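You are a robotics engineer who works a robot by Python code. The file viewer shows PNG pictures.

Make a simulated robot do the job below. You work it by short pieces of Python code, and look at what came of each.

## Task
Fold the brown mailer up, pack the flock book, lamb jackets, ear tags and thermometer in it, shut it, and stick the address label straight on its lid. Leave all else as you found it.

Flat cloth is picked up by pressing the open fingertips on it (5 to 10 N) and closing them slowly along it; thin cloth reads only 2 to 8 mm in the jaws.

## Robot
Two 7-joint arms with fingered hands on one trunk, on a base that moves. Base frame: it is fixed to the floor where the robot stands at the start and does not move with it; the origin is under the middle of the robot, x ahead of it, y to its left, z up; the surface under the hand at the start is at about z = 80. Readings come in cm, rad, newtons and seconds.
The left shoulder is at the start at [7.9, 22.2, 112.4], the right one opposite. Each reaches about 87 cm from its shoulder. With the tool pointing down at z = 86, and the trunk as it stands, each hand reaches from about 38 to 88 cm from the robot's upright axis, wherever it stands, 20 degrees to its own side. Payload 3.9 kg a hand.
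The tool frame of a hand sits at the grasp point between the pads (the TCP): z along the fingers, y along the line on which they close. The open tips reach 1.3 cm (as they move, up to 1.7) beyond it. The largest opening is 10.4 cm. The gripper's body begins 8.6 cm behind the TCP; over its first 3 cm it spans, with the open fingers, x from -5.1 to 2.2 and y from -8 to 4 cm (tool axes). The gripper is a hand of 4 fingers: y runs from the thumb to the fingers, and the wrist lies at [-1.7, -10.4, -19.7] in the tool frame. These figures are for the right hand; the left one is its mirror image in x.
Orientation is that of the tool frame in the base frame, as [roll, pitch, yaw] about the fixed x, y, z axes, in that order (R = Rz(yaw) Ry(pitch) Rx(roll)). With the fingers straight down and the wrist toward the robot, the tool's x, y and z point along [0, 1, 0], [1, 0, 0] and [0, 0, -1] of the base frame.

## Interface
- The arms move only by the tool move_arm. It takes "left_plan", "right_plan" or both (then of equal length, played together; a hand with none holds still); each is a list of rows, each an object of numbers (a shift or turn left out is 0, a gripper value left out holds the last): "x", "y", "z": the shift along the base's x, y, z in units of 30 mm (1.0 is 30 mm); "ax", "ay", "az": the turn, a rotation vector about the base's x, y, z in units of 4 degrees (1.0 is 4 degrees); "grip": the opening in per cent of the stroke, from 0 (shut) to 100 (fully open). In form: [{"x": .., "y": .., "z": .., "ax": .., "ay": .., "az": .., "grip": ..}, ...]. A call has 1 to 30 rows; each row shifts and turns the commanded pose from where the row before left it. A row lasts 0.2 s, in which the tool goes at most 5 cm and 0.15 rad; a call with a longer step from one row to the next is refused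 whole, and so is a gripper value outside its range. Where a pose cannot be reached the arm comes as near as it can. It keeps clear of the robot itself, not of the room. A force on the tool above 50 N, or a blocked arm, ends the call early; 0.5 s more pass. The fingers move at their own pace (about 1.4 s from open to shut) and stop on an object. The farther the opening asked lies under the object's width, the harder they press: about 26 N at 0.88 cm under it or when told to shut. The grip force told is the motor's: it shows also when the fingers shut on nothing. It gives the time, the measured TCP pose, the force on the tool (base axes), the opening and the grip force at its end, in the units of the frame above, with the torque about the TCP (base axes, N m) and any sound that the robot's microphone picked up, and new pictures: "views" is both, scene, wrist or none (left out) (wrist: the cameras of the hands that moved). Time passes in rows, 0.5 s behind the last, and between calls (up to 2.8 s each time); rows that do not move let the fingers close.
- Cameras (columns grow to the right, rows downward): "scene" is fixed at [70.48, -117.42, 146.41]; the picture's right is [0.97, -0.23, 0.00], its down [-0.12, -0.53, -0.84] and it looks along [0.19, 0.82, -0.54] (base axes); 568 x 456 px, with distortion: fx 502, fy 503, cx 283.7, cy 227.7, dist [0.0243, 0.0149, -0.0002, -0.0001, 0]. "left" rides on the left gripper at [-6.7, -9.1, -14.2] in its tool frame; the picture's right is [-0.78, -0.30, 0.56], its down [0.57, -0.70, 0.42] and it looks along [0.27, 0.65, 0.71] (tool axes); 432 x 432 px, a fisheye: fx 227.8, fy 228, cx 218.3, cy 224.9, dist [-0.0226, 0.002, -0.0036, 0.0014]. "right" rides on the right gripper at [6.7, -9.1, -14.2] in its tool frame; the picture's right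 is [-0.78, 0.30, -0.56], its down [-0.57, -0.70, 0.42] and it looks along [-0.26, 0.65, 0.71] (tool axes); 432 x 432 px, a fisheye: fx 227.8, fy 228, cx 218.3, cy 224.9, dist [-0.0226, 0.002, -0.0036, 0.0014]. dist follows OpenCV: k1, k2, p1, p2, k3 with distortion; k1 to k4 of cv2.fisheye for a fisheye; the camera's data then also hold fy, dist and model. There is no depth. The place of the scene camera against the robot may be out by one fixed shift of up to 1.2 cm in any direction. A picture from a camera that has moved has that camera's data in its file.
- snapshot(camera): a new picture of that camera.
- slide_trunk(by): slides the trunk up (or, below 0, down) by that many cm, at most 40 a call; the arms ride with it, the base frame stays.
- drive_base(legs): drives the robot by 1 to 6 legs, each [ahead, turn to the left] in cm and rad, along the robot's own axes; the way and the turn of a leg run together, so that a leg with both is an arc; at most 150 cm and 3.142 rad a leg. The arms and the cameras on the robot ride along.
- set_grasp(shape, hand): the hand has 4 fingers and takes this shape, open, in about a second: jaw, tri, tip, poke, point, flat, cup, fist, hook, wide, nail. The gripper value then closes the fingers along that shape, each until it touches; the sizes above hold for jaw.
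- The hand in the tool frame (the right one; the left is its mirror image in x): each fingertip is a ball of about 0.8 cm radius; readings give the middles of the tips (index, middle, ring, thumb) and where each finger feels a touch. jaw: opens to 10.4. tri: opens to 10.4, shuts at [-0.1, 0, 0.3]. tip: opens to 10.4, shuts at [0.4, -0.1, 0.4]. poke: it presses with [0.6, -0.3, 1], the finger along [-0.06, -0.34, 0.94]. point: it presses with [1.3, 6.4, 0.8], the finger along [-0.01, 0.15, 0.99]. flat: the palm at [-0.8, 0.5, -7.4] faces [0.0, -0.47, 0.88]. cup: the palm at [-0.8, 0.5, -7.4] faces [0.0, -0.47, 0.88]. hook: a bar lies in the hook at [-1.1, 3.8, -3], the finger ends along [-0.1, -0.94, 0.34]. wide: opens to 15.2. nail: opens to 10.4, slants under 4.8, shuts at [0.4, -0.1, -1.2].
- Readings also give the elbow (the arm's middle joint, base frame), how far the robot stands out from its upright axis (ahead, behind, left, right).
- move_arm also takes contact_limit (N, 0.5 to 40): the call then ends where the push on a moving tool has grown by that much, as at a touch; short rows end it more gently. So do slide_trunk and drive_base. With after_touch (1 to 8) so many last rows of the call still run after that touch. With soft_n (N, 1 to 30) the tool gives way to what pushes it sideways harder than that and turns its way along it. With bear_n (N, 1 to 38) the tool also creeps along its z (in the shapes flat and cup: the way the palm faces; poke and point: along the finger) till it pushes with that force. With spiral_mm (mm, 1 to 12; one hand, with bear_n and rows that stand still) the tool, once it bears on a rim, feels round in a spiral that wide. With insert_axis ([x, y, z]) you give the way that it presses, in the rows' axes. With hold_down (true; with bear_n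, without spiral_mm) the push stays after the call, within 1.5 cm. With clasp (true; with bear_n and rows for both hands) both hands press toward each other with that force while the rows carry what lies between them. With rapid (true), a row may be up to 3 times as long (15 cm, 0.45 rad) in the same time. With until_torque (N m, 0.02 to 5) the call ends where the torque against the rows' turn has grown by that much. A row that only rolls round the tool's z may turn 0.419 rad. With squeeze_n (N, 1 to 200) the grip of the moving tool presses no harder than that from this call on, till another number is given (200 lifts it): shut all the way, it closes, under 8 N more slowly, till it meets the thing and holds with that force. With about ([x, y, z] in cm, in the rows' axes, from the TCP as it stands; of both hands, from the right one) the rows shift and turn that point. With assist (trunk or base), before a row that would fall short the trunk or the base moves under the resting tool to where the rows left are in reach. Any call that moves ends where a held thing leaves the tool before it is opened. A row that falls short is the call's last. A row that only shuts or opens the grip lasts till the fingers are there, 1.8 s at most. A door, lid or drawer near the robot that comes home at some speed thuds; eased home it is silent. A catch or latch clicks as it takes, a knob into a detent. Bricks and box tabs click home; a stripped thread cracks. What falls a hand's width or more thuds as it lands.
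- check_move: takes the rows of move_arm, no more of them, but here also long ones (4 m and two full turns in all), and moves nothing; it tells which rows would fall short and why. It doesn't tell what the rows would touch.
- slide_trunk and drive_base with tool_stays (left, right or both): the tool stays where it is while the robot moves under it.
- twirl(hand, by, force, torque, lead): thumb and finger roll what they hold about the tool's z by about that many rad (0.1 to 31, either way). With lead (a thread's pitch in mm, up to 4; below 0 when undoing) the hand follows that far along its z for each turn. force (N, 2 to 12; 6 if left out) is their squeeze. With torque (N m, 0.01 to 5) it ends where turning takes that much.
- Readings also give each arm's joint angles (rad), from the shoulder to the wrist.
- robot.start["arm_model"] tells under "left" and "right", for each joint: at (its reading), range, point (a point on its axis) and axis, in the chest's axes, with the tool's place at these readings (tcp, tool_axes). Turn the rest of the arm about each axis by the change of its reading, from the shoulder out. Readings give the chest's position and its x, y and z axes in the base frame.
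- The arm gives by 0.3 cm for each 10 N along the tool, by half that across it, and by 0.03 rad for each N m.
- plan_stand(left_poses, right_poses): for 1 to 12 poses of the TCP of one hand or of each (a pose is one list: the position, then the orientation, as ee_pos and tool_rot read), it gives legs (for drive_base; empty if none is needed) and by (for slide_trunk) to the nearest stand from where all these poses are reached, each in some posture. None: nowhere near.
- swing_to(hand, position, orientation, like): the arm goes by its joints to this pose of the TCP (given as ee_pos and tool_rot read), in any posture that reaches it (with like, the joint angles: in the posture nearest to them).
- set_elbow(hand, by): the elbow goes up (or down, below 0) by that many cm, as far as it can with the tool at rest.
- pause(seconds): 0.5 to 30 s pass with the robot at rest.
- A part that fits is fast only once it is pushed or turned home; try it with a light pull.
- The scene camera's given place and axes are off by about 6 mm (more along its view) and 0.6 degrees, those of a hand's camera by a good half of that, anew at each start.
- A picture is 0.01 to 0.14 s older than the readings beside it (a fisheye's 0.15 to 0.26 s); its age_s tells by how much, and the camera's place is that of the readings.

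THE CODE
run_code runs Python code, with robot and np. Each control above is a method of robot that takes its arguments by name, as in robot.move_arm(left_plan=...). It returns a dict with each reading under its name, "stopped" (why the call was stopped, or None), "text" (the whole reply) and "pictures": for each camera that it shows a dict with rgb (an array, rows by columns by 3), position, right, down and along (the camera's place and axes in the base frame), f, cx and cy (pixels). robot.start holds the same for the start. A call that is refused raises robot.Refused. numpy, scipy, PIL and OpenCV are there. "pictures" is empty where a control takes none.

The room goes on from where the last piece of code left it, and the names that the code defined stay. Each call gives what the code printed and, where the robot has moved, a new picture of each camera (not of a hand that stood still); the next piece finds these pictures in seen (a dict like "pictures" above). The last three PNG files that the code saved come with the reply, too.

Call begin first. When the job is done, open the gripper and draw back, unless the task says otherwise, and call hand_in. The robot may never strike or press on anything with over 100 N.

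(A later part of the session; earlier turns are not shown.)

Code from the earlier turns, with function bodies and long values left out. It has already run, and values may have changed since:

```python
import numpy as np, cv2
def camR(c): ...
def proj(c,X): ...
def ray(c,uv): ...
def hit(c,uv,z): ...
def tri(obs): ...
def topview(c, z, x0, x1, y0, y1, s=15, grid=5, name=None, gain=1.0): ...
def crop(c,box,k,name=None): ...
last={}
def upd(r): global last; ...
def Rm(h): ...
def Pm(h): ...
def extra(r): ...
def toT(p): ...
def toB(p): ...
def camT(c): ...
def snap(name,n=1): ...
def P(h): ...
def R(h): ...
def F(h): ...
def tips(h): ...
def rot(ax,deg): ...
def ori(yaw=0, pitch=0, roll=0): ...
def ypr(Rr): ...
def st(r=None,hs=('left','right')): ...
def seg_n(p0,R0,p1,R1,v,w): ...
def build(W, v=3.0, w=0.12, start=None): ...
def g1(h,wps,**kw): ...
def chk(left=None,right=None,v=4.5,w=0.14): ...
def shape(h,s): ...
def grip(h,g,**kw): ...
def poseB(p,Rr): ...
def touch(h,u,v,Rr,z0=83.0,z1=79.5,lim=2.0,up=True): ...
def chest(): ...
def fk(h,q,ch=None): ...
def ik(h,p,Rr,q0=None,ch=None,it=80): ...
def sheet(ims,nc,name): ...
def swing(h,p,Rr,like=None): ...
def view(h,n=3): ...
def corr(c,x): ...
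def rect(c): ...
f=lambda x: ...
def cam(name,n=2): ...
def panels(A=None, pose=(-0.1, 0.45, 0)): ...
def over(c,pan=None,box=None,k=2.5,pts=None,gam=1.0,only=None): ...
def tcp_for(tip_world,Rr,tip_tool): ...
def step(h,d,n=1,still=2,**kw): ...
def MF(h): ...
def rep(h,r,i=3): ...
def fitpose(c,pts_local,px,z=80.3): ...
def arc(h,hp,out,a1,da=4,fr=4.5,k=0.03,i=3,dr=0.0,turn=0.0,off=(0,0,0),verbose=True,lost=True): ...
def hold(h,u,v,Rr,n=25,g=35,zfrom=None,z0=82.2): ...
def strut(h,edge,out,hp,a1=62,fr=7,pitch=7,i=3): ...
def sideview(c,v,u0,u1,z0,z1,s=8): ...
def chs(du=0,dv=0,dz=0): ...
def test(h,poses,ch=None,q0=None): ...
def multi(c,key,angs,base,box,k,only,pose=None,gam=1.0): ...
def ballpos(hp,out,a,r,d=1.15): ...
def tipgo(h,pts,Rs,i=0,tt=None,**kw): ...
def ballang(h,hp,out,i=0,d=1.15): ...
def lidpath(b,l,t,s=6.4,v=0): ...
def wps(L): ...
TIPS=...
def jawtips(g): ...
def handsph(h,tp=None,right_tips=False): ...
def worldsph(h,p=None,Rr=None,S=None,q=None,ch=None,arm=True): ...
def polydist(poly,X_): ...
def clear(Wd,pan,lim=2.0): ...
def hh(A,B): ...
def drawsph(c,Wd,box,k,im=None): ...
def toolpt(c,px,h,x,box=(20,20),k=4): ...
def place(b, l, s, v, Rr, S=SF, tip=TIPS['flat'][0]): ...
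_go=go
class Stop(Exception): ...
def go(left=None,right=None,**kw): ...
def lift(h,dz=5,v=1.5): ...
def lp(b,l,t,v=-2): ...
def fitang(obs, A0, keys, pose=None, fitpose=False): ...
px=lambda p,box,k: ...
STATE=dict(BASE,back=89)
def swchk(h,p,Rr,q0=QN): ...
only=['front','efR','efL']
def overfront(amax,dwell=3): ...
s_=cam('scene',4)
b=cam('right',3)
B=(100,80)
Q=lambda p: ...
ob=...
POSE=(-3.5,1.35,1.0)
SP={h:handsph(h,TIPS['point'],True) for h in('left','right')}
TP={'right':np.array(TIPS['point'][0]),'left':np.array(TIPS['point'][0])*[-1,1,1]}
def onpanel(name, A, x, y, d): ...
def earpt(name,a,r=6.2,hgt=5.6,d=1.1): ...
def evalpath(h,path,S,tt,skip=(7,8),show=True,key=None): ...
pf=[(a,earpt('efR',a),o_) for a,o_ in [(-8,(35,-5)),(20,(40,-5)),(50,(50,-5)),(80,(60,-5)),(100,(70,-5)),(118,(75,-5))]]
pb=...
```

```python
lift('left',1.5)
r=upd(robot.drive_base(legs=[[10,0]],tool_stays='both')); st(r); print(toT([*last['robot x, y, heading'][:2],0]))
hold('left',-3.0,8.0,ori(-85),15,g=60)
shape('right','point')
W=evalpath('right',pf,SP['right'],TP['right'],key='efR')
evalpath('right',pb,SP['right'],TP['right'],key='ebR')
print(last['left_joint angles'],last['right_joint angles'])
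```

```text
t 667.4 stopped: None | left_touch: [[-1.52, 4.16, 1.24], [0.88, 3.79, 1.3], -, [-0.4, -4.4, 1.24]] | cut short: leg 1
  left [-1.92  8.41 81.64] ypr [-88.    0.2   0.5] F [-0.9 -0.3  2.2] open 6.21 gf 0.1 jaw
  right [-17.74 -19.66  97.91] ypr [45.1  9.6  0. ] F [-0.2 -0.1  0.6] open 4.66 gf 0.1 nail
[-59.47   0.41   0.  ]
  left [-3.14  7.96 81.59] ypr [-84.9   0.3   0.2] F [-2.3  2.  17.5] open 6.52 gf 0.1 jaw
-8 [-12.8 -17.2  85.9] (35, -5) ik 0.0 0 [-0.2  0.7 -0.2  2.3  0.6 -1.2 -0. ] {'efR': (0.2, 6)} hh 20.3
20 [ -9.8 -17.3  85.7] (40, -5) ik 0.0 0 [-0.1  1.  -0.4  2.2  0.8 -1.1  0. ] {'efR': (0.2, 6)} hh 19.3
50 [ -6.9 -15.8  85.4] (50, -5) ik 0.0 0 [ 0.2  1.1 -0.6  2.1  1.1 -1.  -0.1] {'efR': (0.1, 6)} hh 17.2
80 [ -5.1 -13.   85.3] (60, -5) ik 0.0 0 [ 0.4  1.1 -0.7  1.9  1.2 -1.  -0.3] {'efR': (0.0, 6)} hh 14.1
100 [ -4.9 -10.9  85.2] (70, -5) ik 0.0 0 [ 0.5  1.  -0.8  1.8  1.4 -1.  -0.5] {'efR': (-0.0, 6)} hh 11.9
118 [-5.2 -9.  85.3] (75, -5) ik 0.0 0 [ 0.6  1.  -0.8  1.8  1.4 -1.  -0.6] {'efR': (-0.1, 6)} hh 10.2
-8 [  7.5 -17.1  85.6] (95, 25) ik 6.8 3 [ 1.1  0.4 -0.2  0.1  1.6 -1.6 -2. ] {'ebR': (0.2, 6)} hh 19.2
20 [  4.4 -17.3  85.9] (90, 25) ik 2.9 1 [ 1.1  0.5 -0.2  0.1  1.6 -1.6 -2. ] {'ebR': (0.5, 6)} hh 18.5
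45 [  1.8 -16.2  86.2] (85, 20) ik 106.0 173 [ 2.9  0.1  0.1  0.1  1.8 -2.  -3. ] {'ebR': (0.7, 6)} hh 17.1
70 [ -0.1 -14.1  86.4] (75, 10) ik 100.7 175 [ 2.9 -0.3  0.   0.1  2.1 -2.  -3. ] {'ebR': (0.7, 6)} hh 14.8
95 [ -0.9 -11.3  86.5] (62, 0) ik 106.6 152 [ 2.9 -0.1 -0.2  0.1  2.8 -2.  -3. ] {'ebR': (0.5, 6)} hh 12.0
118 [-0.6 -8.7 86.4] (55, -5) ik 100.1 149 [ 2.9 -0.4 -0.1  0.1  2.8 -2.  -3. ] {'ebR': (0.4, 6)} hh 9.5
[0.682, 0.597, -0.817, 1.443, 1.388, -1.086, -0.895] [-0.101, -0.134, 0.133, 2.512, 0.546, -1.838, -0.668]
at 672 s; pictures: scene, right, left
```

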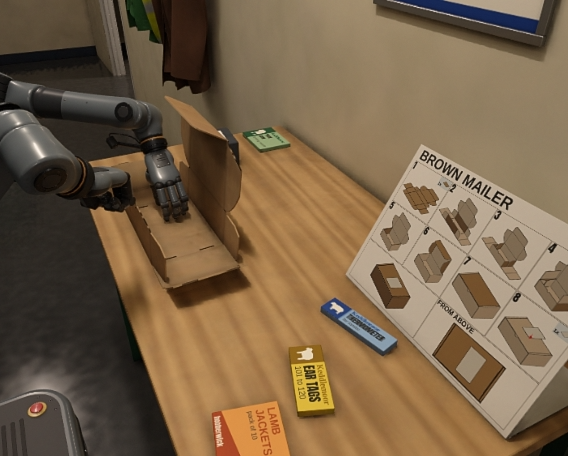

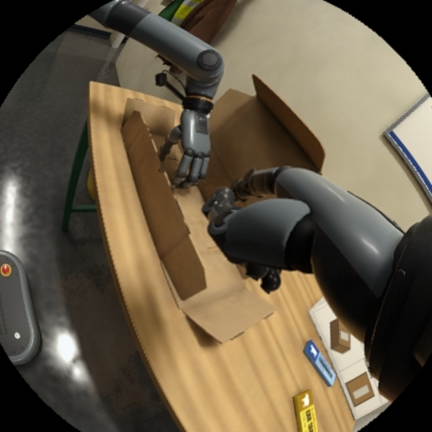

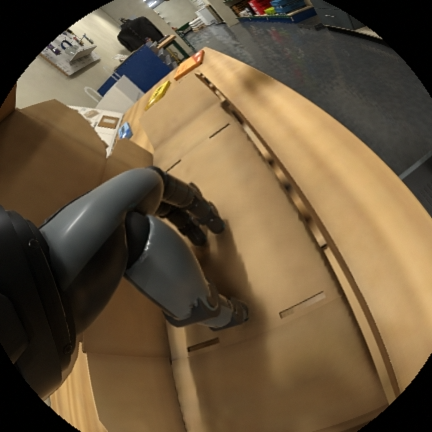

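```python
def lift(h,dz=5,v=1.5):
    tg=P(h)+[0,0,dz]
    for k in range(4):
        r=_go(**{h:[(tg,None)]},v=v,quiet=True)
        if r['stopped'] and 'held thing' not in r['stopped']: raise Stop(r['stopped'])
        if np.linalg.norm(P(h)-tg)<0.35: return r
def dense(name,angs,ctrl,**kw):
    A=[c[0] for c in ctrl]; O=np.array([c[1] for c in ctrl],float)
    return [(a,earpt(name,a,**kw),tuple(np.interp(a,A,O[:,j]) for j in range(O.shape[1]))) for a in angs]
def runpath(h,path,tt,**kw):
    return g1(h,[(tcp_for(pt,ori(*o_),tt),ori(*o_)) for a,pt,o_ in path],**kw)
CF=[(-8,(35,-5)),(20,(40,-5)),(50,(50,-5)),(80,(60,-5)),(100,(70,-5)),(130,(75,-5))]
tt=np.array(last['right_fingertips'][0]); print(tt)
pa=dense('efR',[-12,10,25,40,55,70,80,90,100,108,115],CF)
runpath('right',[(0,pa[0][1]+[-1,0,8],pa[0][2]),pa[0]],tt,quiet=True)
r=runpath('right',pa[1:],tt,v=0.6,contact_limit=6,quiet=True); print(r['stopped'])
r2=upd(robot.pause(seconds=1.5)); print(tips('right')[0],MF('right'),r2.get('right_touch'))
c0=cam('right'); l0=cam('left')
runpath('right',dense('efR',[100,80,60],CF),tt,v=1,quiet=True); r2=upd(robot.pause(seconds=1))
c=cam('right'); l=cam('left')
sheet([multi(l0,'efR',(115,),STATE,(140,30,300,190),4,['efR','front']),multi(l,'efR',(80,90),STATE,(140,30,300,190),4,['efR','front'])],2,'a.png')
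```

```text
[ 1.26  6.53 -0.04]
stopped in row 14 (right hand): the force on the tool changed by as much as was asked; the commanded pose now lies on the row's line, as far along as the tool got
[ -8.68 -16.86  85.83] [-5.19 -4.09  1.44] [[0.89, 7.1, 0.47], None, None, None]
at 684 s; pictures: scene, right, left, a.png
```

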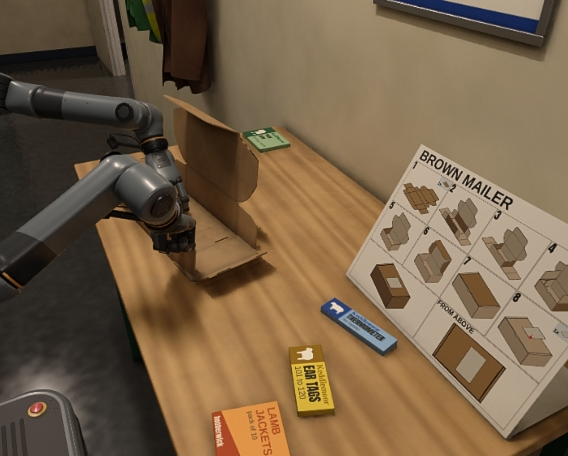

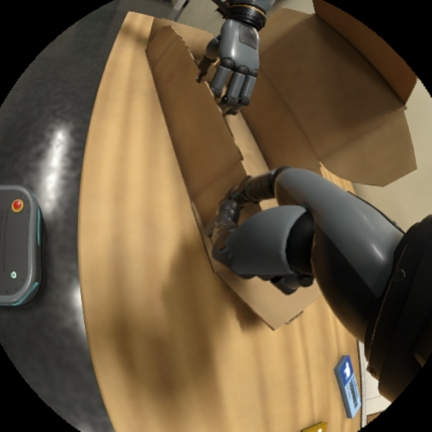

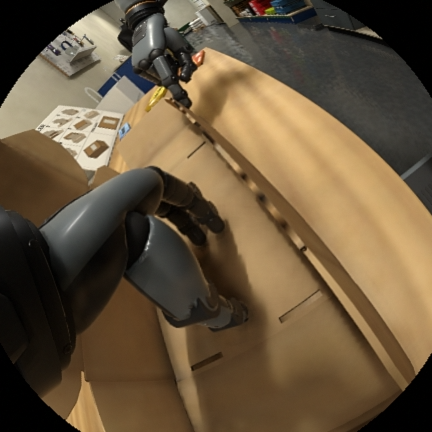

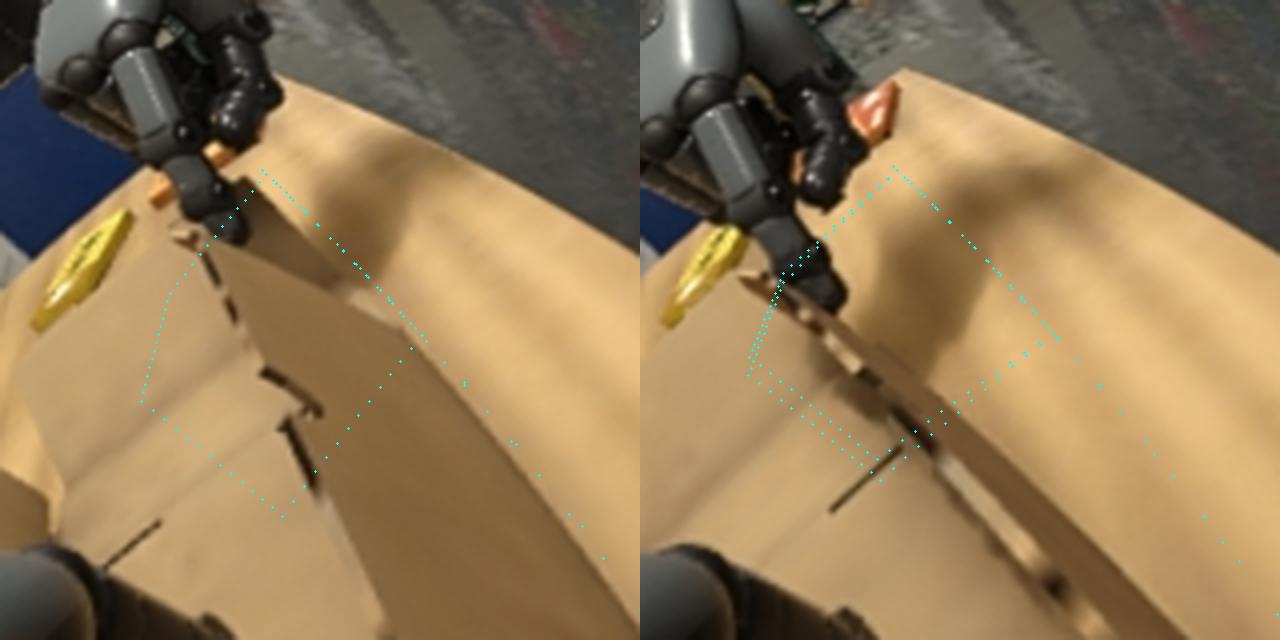

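```python
st()
go(right=[(P('right')+[-3,-1,0.5],None),(P('right')+[-7,-3,3],None),(P('right')+[-7,-6,12],None)],v=1.0)
r2=upd(robot.pause(seconds=1))
s_=cam('scene',4); b=cam('right',3); a=cam('left',3)
crop(s_,(100,80,290,300),6,'a.png'); sheet([crop(b,(60,0,400,380),2.3),crop(a,(100,30,432,432),2.2)],2,'b.png')
```

```text
left [-3.03  7.6  81.43] ypr [-84.9   0.7   0.6] F [ 0.6 -3.6 15.5] open 6.13 gf 0.0 jaw
  right [ -8.89 -20.82  85.7 ] ypr [53.5 -5.3  0.2] F [-0.8 -0.4  1.2] open 0.01 gf 0.1 point
t 688.5 stopped: None | left_still pressing with: 15 | left_touch: [[-1.5, 4.13, 1.29], [1.03, 3.82, 1.23], -, [-0.42, -4.52, 1.26]] | right joints allow a turn about the tool's z of: [2.094, -3.316]
  right [-15.86 -26.86  97.69] ypr [53.4 -5.3  0.1] F [-0.2 -0.1  0.3] open 9.6 gf 0.0 point
at 690 s; pictures: scene, right, a.png, b.png
```

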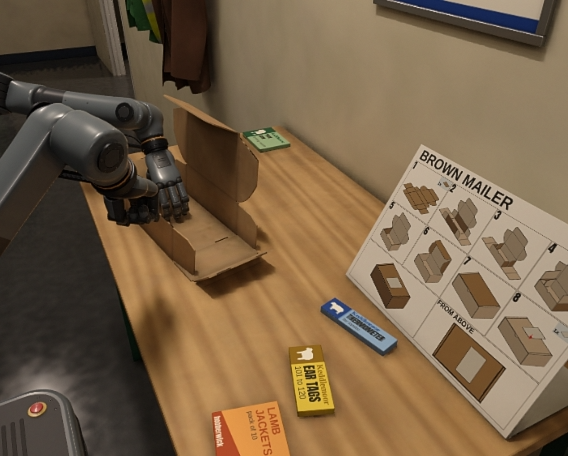

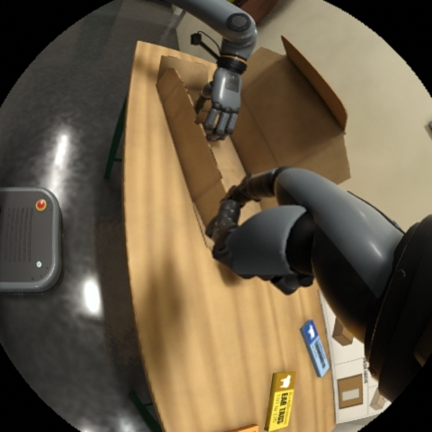

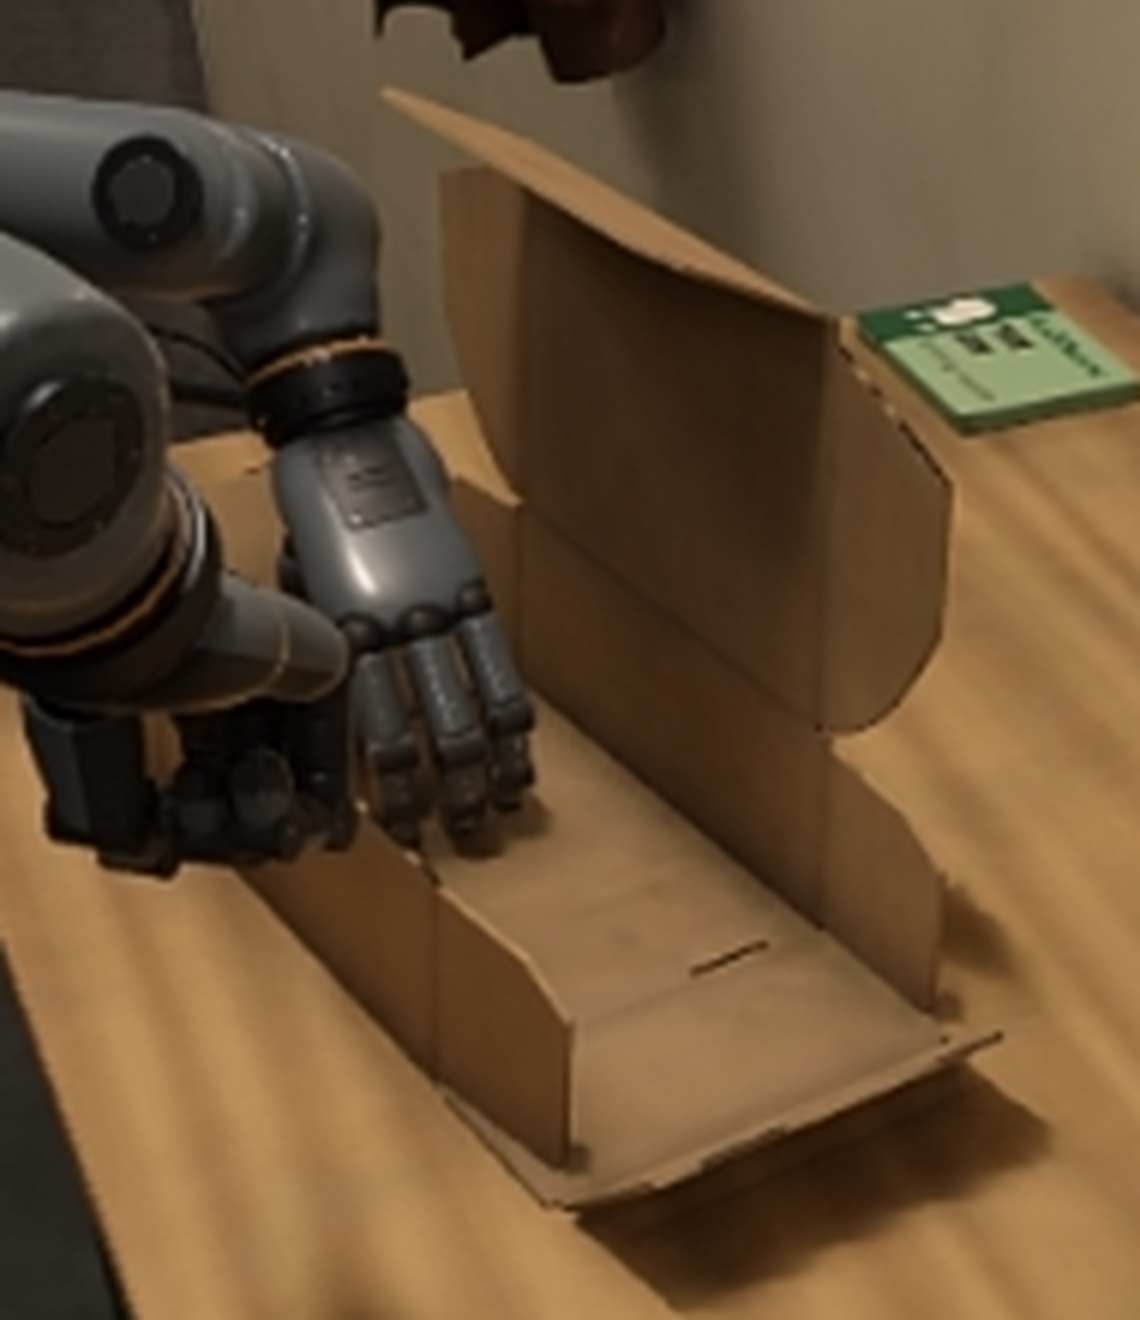

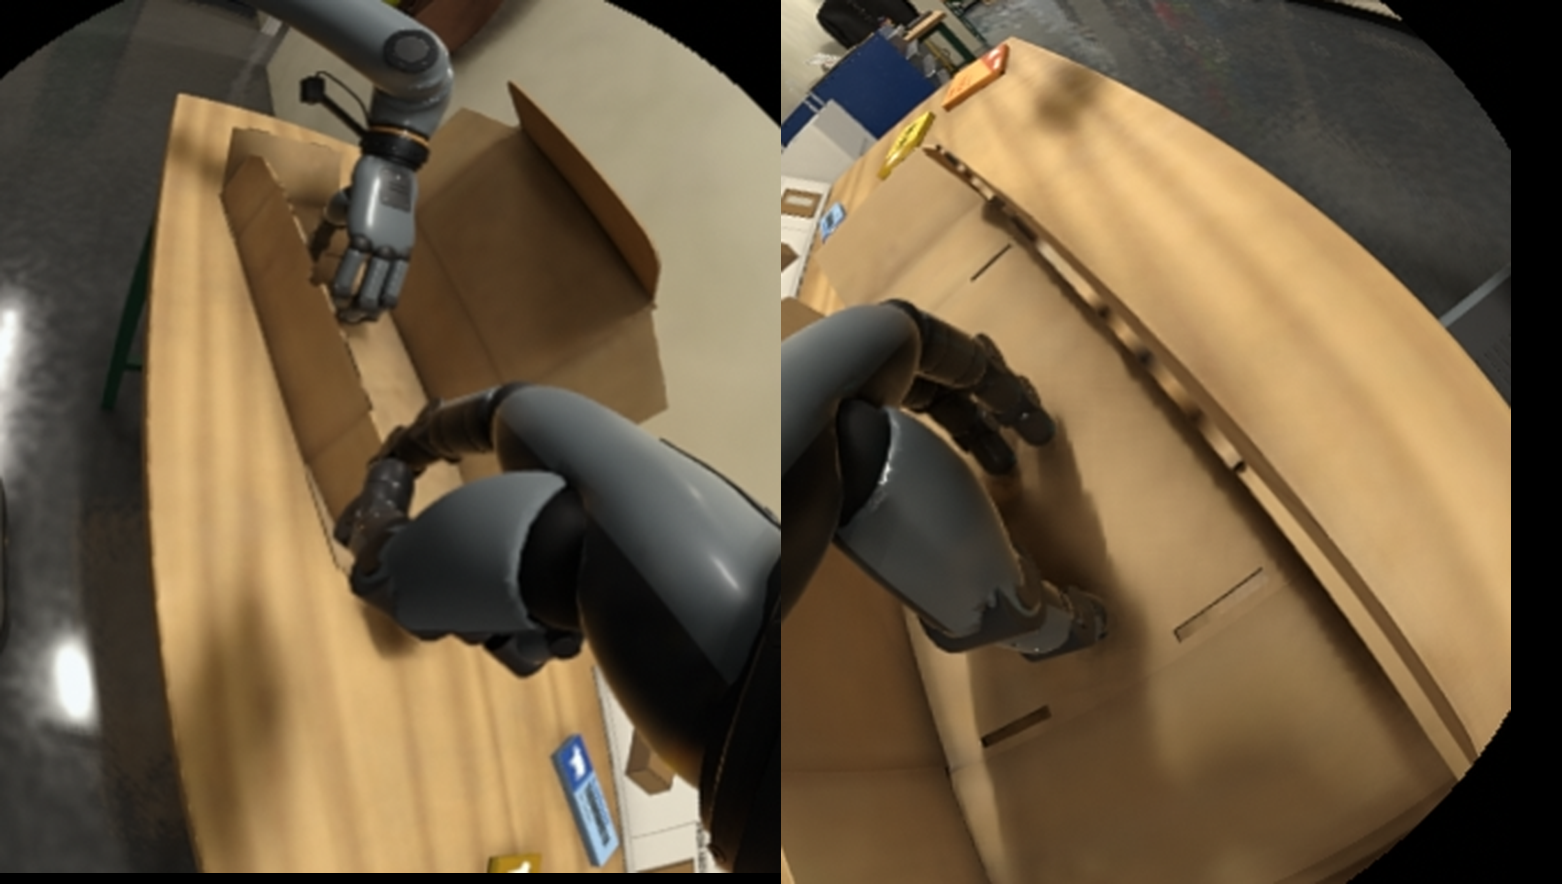

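```python
print(last['right_fingertips'])
B=(100,80); Q=lambda p:px(p,B,6)
ob=[(s_,'back',1,Q((820,728))),(s_,'back',2,Q((521,503))),(s_,'back',0,Q((822,930))),(s_,'lid',1,Q((833,322))),(s_,'dL',4,Q((440,174))),(s_,'dR',4,Q((950,485))),(s_,'ebR',2,Q((943,875))),(s_,'ebR',1,Q((932,1010))),(s_,'efR',2,Q((571,1022))),(s_,'efR',1,Q((566,1168))),(s_,'efR',4,Q((441,886))),(s_,'front',0,Q((438,1083)))]
x=fitang(ob,dict(STATE),['back','lid','front','efR'],pose=(-2,1,13),fitpose=True)
POSE=tuple(x[4:]); STATE.update(back=x[0],lid=x[1],front=x[2],efR=x[3])
pan=panels(STATE,POSE)
sheet([over(b,pan,(60,0,400,380),2.3),over(a,pan,(100,30,432,432),2.2)],2,'b.png')
```

```text
[[1.34, 6.34, -0.01], [-1.05, -0.65, -5.61], [-2.99, -1.01, -6.11], [1.86, 2.97, -2.58]]
{'back': np.float64(84.2), 'lid': np.float64(-0.9), 'front': np.float64(98.6), 'efR': np.float64(7.3)} [-1.22  2.06 10.22] res [ 0.9  1.7 -0.4  0.7 -0.4 -1.1  0.2  0.8 -0.1 -0.7 -0.   0.1 -0.1 -0.7  0.4  0.3  0.1 -0.4  0.   0.8 -0.4 -0.6 -0.3 -0.8]
at 690 s; pictures: b.png
```

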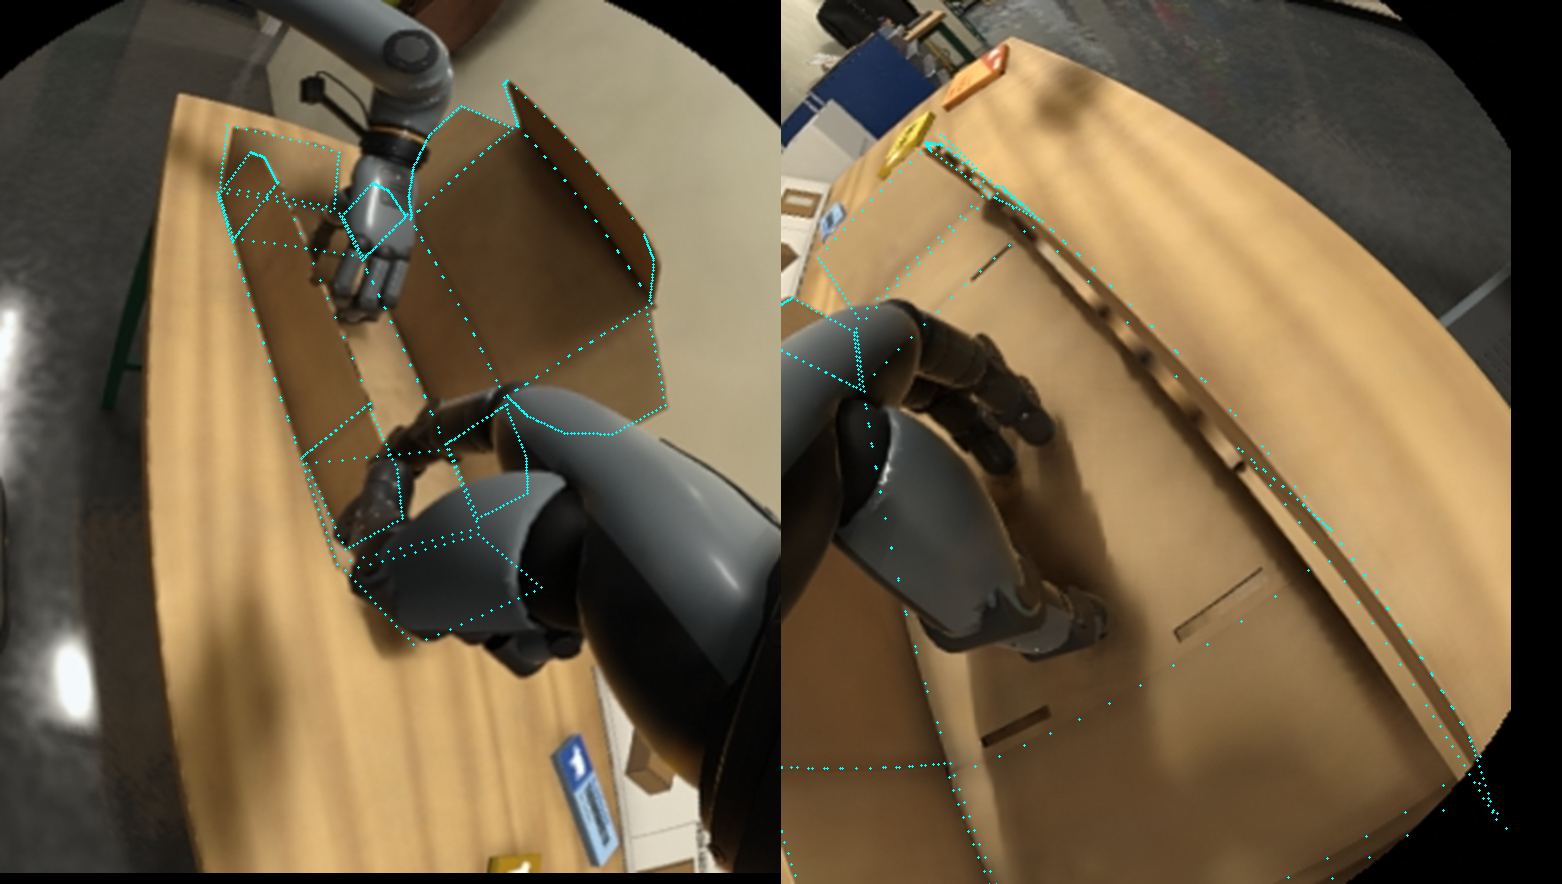

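```python
def BP(x,y,z): return np.r_[np.array(POSE[:2])+rot('z',POSE[2])[:2,:2]@[x,y],z]
r=upd(robot.move_arm(left_plan=[{}]*8,bear_n=4,hold_down=True)); st(r,('left',))
tt=np.array(last['right_fingertips'][0]); Rr=ori(30,-15)
p0=BP(-5.2,-9.5,85.8)
evalpath('right',[({},p0+[0,0,7],(30,-15)),({},p0,(30,-15)),({'front':88},BP(-7.4,-9.5,85.8),(30,-15))],SP['right'],tt)
tipgo('right',[p0+[-2,-3,10],p0+[0,0,6],p0],Rr,tt=tt,quiet=True)
r=tipgo('right',[p0+[-4.0,0.2,0]],Rr,tt=tt,v=0.3,contact_limit=6)
r2=upd(robot.pause(seconds=0.5)); print(MF('right'),tips('right')[0])
s_=cam('scene',3); over(s_,panels(dict(STATE,front=90),(-3.5,1.9,2)),(100,80,290,300),5).save('a.png')
```

```text
t 691.4 stopped: None | left_mean force: [0.41, -0.46, 5.88] | left_still pressing with: 4 | left_touch: [-, [1.18, 4.01, 1.31], -, -] | right_mean force: [-0.06, -0.08, -0.1] | left joints allow a turn about the tool's z of: [1.222, -2.793]
  left [-2.99  7.84 81.59] ypr [-84.9   0.3   0.1] F [-0.  -1.3  2.9] open 6.24 gf 0.0 jaw
{} [-4.7 -8.2 92.8] (30, -15) ik 0.0 0 [ 0.7  1.1 -0.9  2.2  1.  -1.3  0.7] {} hh 11.0
{} [-4.7 -8.2 85.8] (30, -15) ik 0.0 0 [ 0.7  1.1 -1.1  2.1  0.8 -1.1  0.7] {'front': (-0.1, 38), 'efR': (0.4, 12)} hh 9.1
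{'front': 88} [-6.8 -8.6 85.8] (30, -15) ik 0.0 0 [ 0.7  1.1 -1.1  2.1  0.8 -1.1  0.7] {'front': (0.1, 12), 'efR': (0.3, 12)} hh 10.0
t 697.2 stopped: None | left_still pressing with: 4 | left_touch: [-, [1.15, 3.81, 1.25], -, -] | right_touch: [[1.45, 5.86, 0.35], -, -, -] | right joints allow a turn about the tool's z of: [1.396, -3.665]
  right [-13.22 -11.93  87.2 ] ypr [ 29.7 -14.8   0.1] F [ 2.1 -0.6 -0.2] open 0.0 gf 0.0 point
[ 1.65 -0.55  0.09] [-8.52 -7.76 85.63]
at 698 s; pictures: scene, right, a.png
```

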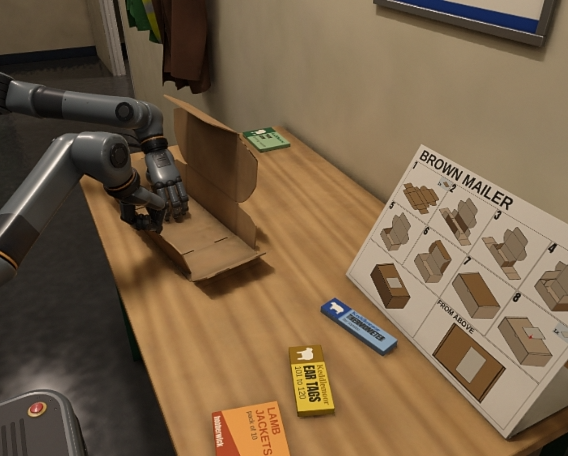

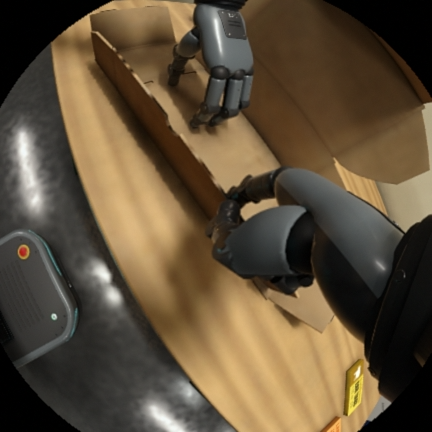

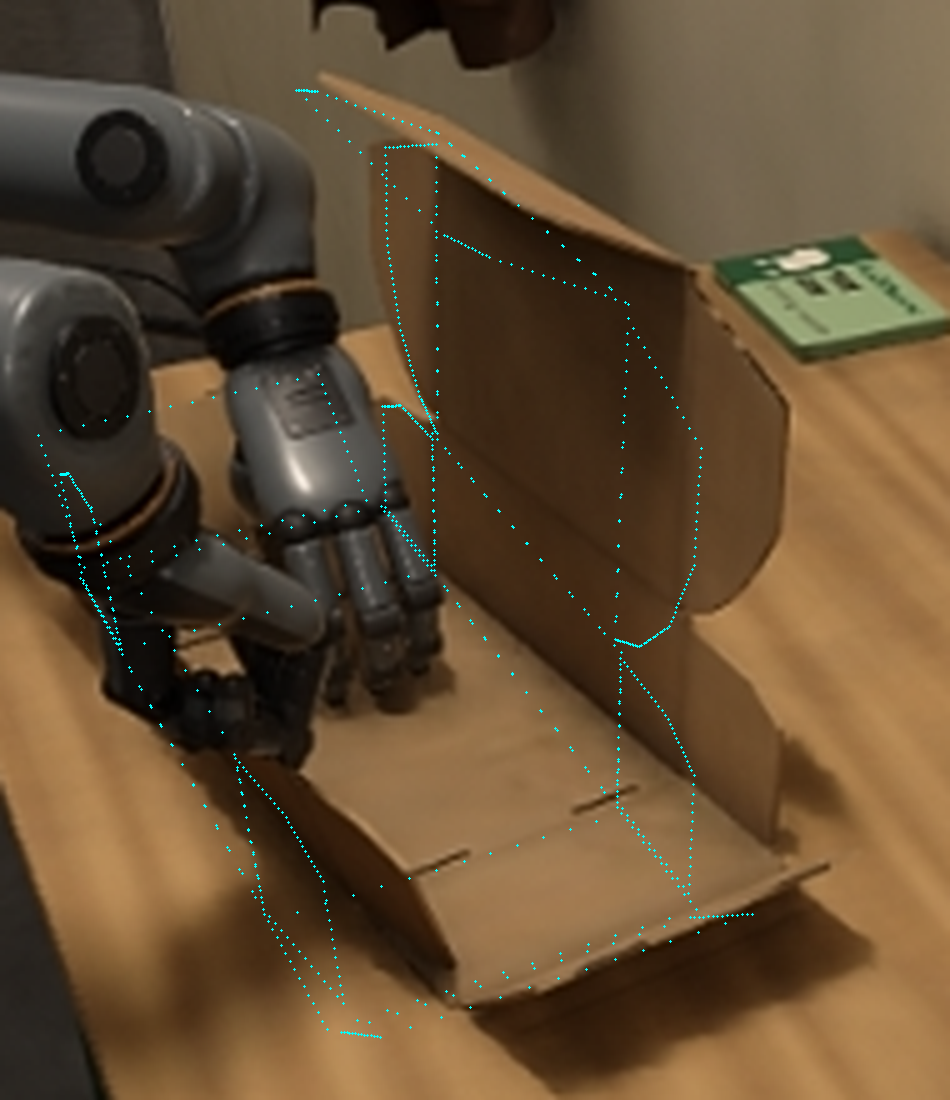

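```python
tipgo('right',[p0+[-0.8,0,0.2],p0+[-0.8,0,7],p0+[-7,-7,10]],Rr,tt=tt,quiet=True,v=1.5)
r=upd(robot.move_arm(left_plan=[{}]*8,bear_n=22,hold_down=True))
s_=cam('scene',4); b=cam('right',3)
sheet([multi(s_,'front',(80,90),STATE,(130,180,290,300),6,only+['sR']),multi(b,'front',(80,90),STATE,(60,0,330,330),2.3,only)],2,'a.png')
```

```text
at 703 s; pictures: scene, right, a.png
```

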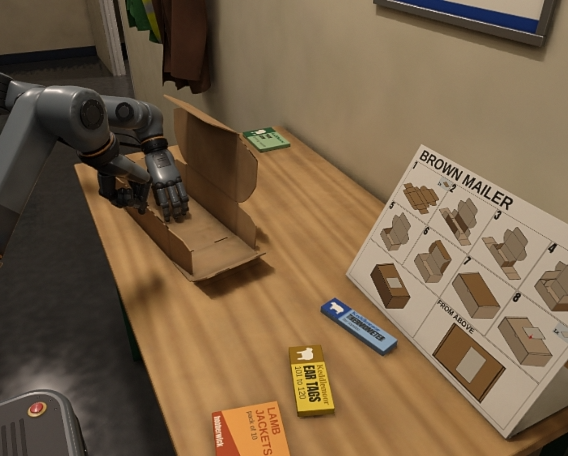

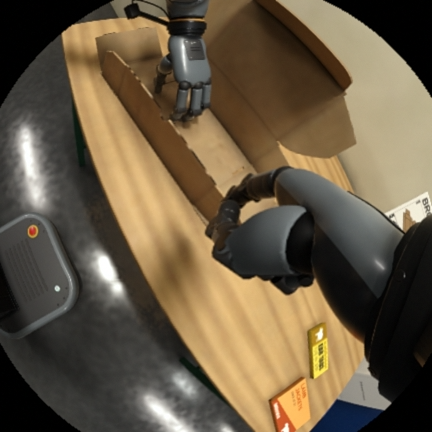

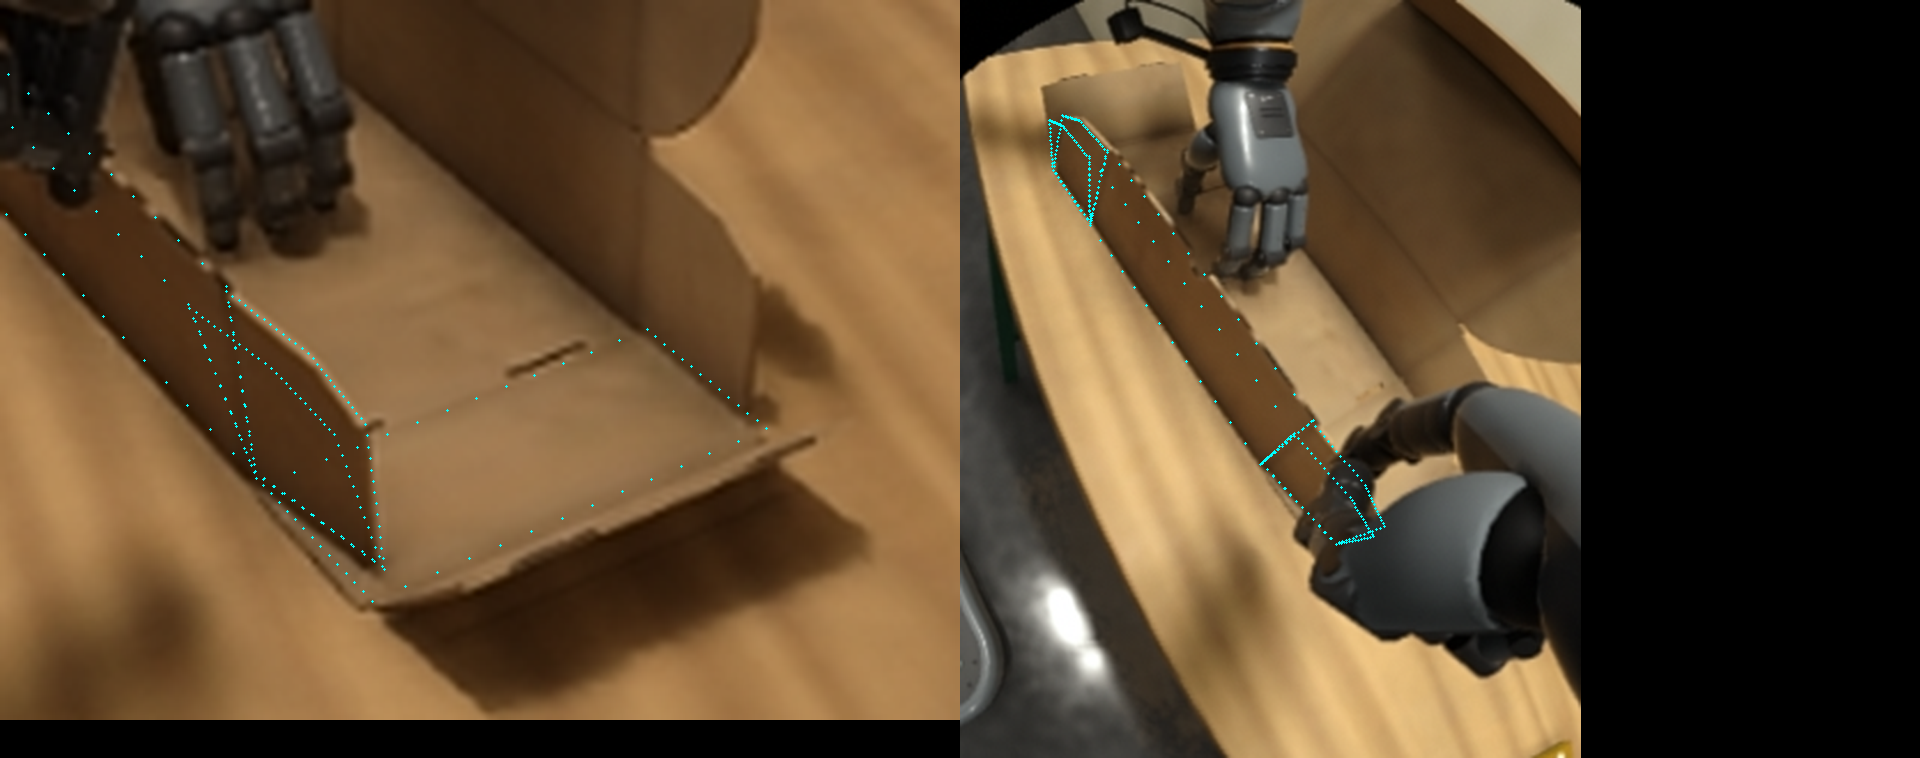

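```python
POSE=(-1.35,2.05,9.7); STATE.update(front=90.5,efR=5)
def oriB(y,p=0,r=0): return (y+POSE[2],p,r)
def earpath(name,angs,ctrl):
    # ctrl: (angle,(yaw,pitch,roll) in the blank frame,(r,height))
    A=[c[0] for c in ctrl]; O=np.array([c[1]+c[2] for c in ctrl],float); out=[]
    for a in angs:
        o=[np.interp(a,A,O[:,j]) for j in range(5)]
        out.append((a,earpt(name,a,r=o[3],hgt=o[4]),tuple(np.round(oriB(*o[:3]),1).tolist())))
    return out
def pushpath(h,path,tt,lim=3.5,v=0.6,i=0,group=2):
    for k in range(0,len(path),group):
        r=runpath(h,path[k:k+group],tt,v=v,contact_limit=lim,quiet=True)
        print('  a',path[min(k+group,len(path))-1][0],'tip',tips(h)[i],'F',F(h).round(1),r.get(h+'_touch'),[l for l in r['text'].split('\n') if 'sound' in l or 'heard' in l])
        if r['stopped']: print('STOPPED',r['stopped'][:60]); return False
    return True
CF=[(-12,(20,-10,0),(6.5,3.6)),(20,(28,-10,0),(6.5,3.9)),(50,(42,-8,0),(6.5,4.8)),(80,(55,-5,0),(6.4,5.4)),(100,(65,-5,0),(6.3,5.6)),(135,(72,-5,0),(6.3,5.6))]
pa=earpath('efR',[-14,10,20,30,40,50,60,70,80,90,100,108,115],CF)
evalpath('right',pa[::2],SP['right'],tt,key='efR')
runpath('right',[(0,pa[0][1]+[-1,0,9],pa[0][2]),pa[0]],tt,quiet=True)
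ok=pushpath('right',pa[1:7],tt)
l=cam('left'); multi(l,'efR',(60,),STATE,(140,30,300,190),5,['efR','front']).save('a.png')
```

```text
-14 [ -8.9 -17.9  83.8] (29.7, -10.0, 0.0) ik 0.0 0 [-0.   0.9 -0.4  2.2  0.7 -1.2  0.2] {'efR': (-0.5, 5)} hh 19.3
20 [ -5.  -17.6  84.1] (37.7, -10.0, 0.0) ik 0.0 0 [ 0.3  1.1 -0.6  2.   0.9 -1.   0.2] {'efR': (-0.5, 5)} hh 18.2
40 [ -3.1 -16.4  84.7] (47.0, -8.7, 0.0) ik 0.0 0 [ 0.4  1.1 -0.7  1.9  1.1 -1.  -0. ] {'efR': (-0.3, 6)} hh 16.8
60 [ -1.7 -14.6  85.2] (56.0, -7.0, 0.0) ik 0.0 0 [ 0.5  1.1 -0.8  1.8  1.3 -0.9 -0.3] {'efR': (-0.2, 6)} hh 15.0
80 [ -1.  -12.5  85.5] (64.7, -5.0, 0.0) ik 0.0 0 [ 0.6  1.  -0.8  1.7  1.4 -1.  -0.5] {'efR': (-0.0, 6)} hh 12.9
100 [ -1.2 -10.3  85.7] (74.7, -5.0, 0.0) ik 0.0 0 [ 0.7  0.9 -0.8  1.6  1.5 -1.1 -0.7] {'efR': (0.1, 6)} hh 10.7
115 [-1.7 -8.7 85.7] (77.7, -5.0, 0.0) ik 0.0 0 [ 0.7  0.9 -0.8  1.6  1.5 -1.1 -0.7] {'efR': (0.1, 6)} hh 9.1
  a 20 tip [ -4.9  -17.83  84.15] F [ 0.2  0.3 -0.1] None []
  a 40 tip [ -3.86 -16.96  84.27] F [-0.9 -0.8  0.1] [[0.93, 7.09, -0.29], None, None, None] []
STOPPED stopped in row 6 (right hand): the force on the tool changed
at 710 s; pictures: scene, right, a.png
```

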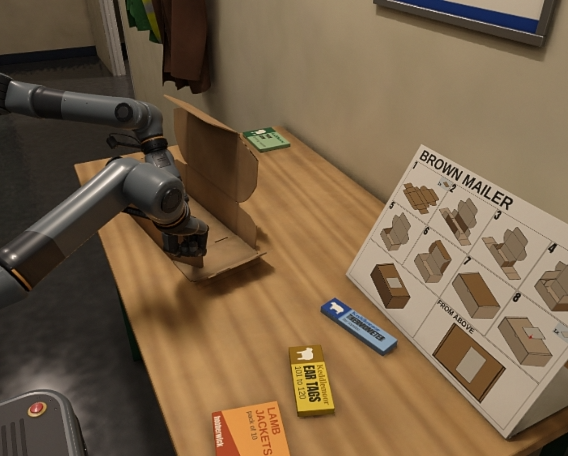

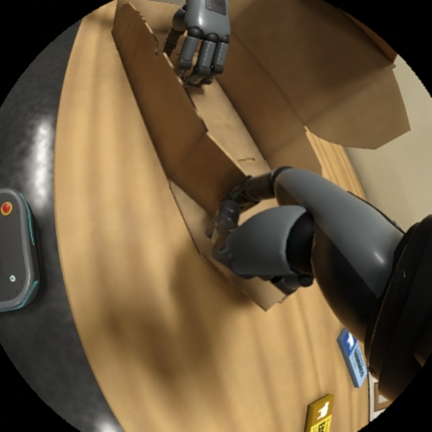

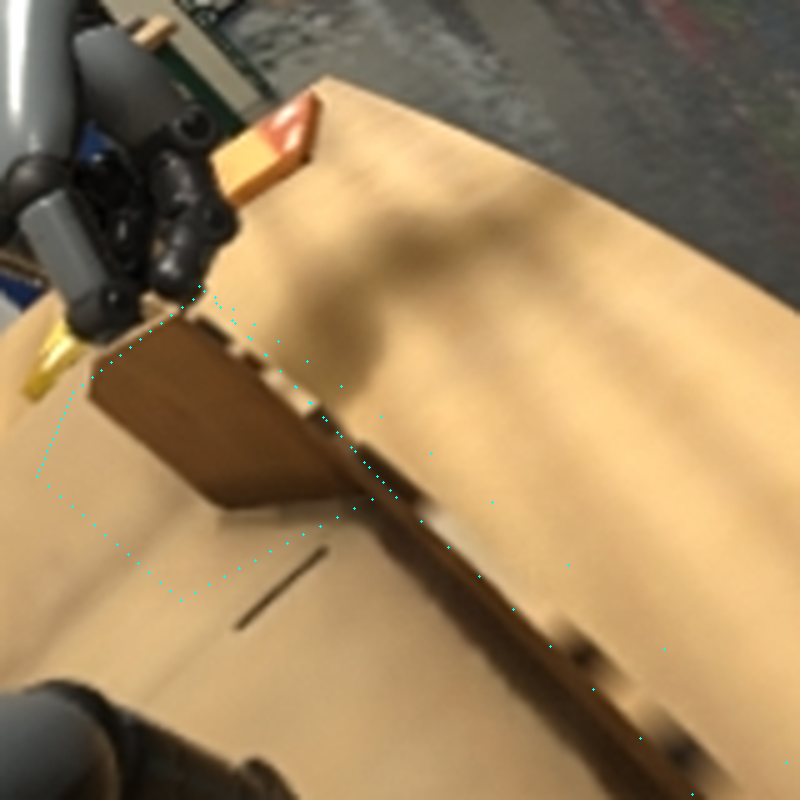

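```python
pa=earpath('efR',[38,44,50,56,62,68,74,80],[(30,(34,-10,0),(6.5,4.2)),(55,(44,-8,0),(6.4,5.6)),(80,(55,-5,0),(6.3,6.0))])
ok=pushpath('right',pa,tt,lim=4.5,v=0.4,group=1)
l=cam('left'); multi(l,'efR',(80,),STATE,(140,30,330,220),5,['efR','front']).save('a.png')
```

```text
a 38 tip [ -3.26 -16.43  85.  ] F [-1.5 -1.3  0.3] [[1.37, 6.86, -1.75], None, None, None] []
  a 44 tip [ -2.96 -16.2   85.17] F [-2.4 -1.9 -1.3] [[1.3, 6.73, -1.57], None, None, None] []
  a 50 tip [ -2.32 -15.99  85.4 ] F [-1.4 -1.6 -1. ] [[1.39, 6.86, -1.76], None, None, None] []
  a 56 tip [ -1.88 -14.67  85.84] F [-0.1 -1.2 -0.8] [[1.88, 7.19, -0.41], None, None, None] []
  a 62 tip [ -1.69 -14.76  85.85] F [-1.6 -1.3  0.6] [[1.46, 6.82, -1.69], None, None, None] []
  a 68 tip [ -1.38 -13.79  85.85] F [-0.9 -1.5 -0.5] [[1.8, 6.96, -0.3], None, None, None] []
  a 74 tip [ -1.01 -13.29  86.15] F [-0.4 -0.7 -1.2] [[1.83, 7.02, -0.36], None, None, None] []
  a 80 tip [ -1.17 -12.74  86.19] F [ 0.8 -0.7 -0.4] [[1.81, 7.02, -0.17], None, None, None] []
at 717 s; pictures: scene, right, a.png
```

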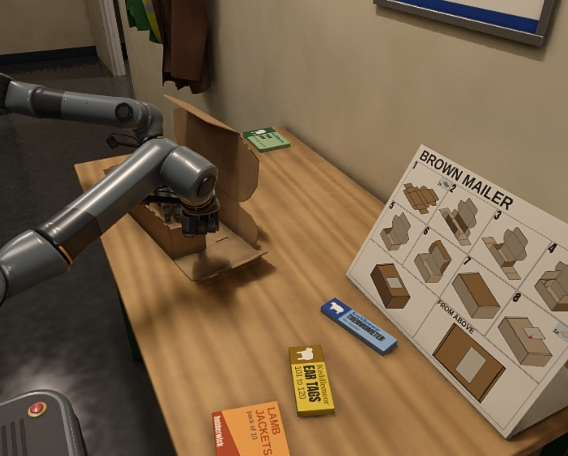

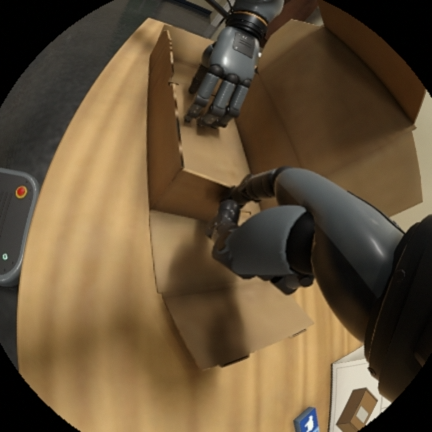

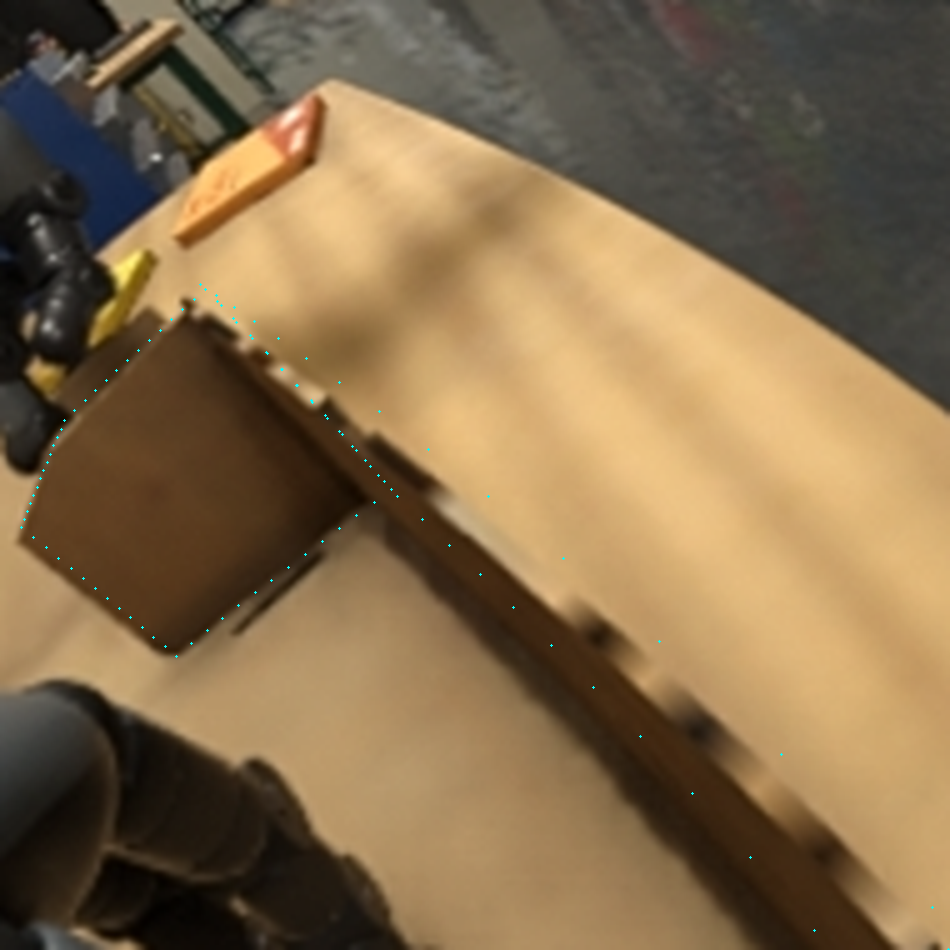

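```python
CF2=[(60,(48,-7,0),(6.5,5.8)),(80,(55,-5,0),(6.3,5.8)),(100,(65,-5,0),(6.3,5.7)),(135,(72,-5,0),(6.3,5.7))]
def earfinish(h,name,ctrl,amax,a0=90,dwell=2,back=(100,85,72,62)):
    o='left' if h=='right' else 'right'
    tt=TT[h]
    ok=pushpath(h,earpath(name,list(np.arange(a0,amax,9))+[amax],ctrl),tt,lim=4.5,v=0.5,group=2)
    if not ok: return False
    upd(robot.pause(seconds=dwell)); c0=cam(o)
    runpath(h,earpath(name,back,ctrl),tt,v=1,quiet=True); upd(robot.pause(seconds=1)); c1=cam(o)
    ctr=proj(c1,panels(dict(STATE,**{name:90}),POSE)[name].mean(0)).astype(int); box=(ctr[0]-70,ctr[1]-70,ctr[0]+70,ctr[1]+70)
    sheet([multi(c0,name,(amax,),STATE,box,5,[name],gam=0.7),multi(c1,name,(80,90),STATE,box,5,[name],gam=0.7)],2,'a.png')
    return True
TT={'right':tt}
earfinish('right','efR',CF2,115)
```

```text
a 99 tip [ -1.13 -10.56  85.9 ] F [-0.6 -1.2 -0.3] [[1.8, 6.89, -0.27], None, None, None] []
  a 115 tip [-1.5  -8.69 85.77] F [ 1.3 -0.7  0.1] [[1.71, 7.14, -0.32], None, None, None] []
at 725 s; pictures: scene, right, a.png
```

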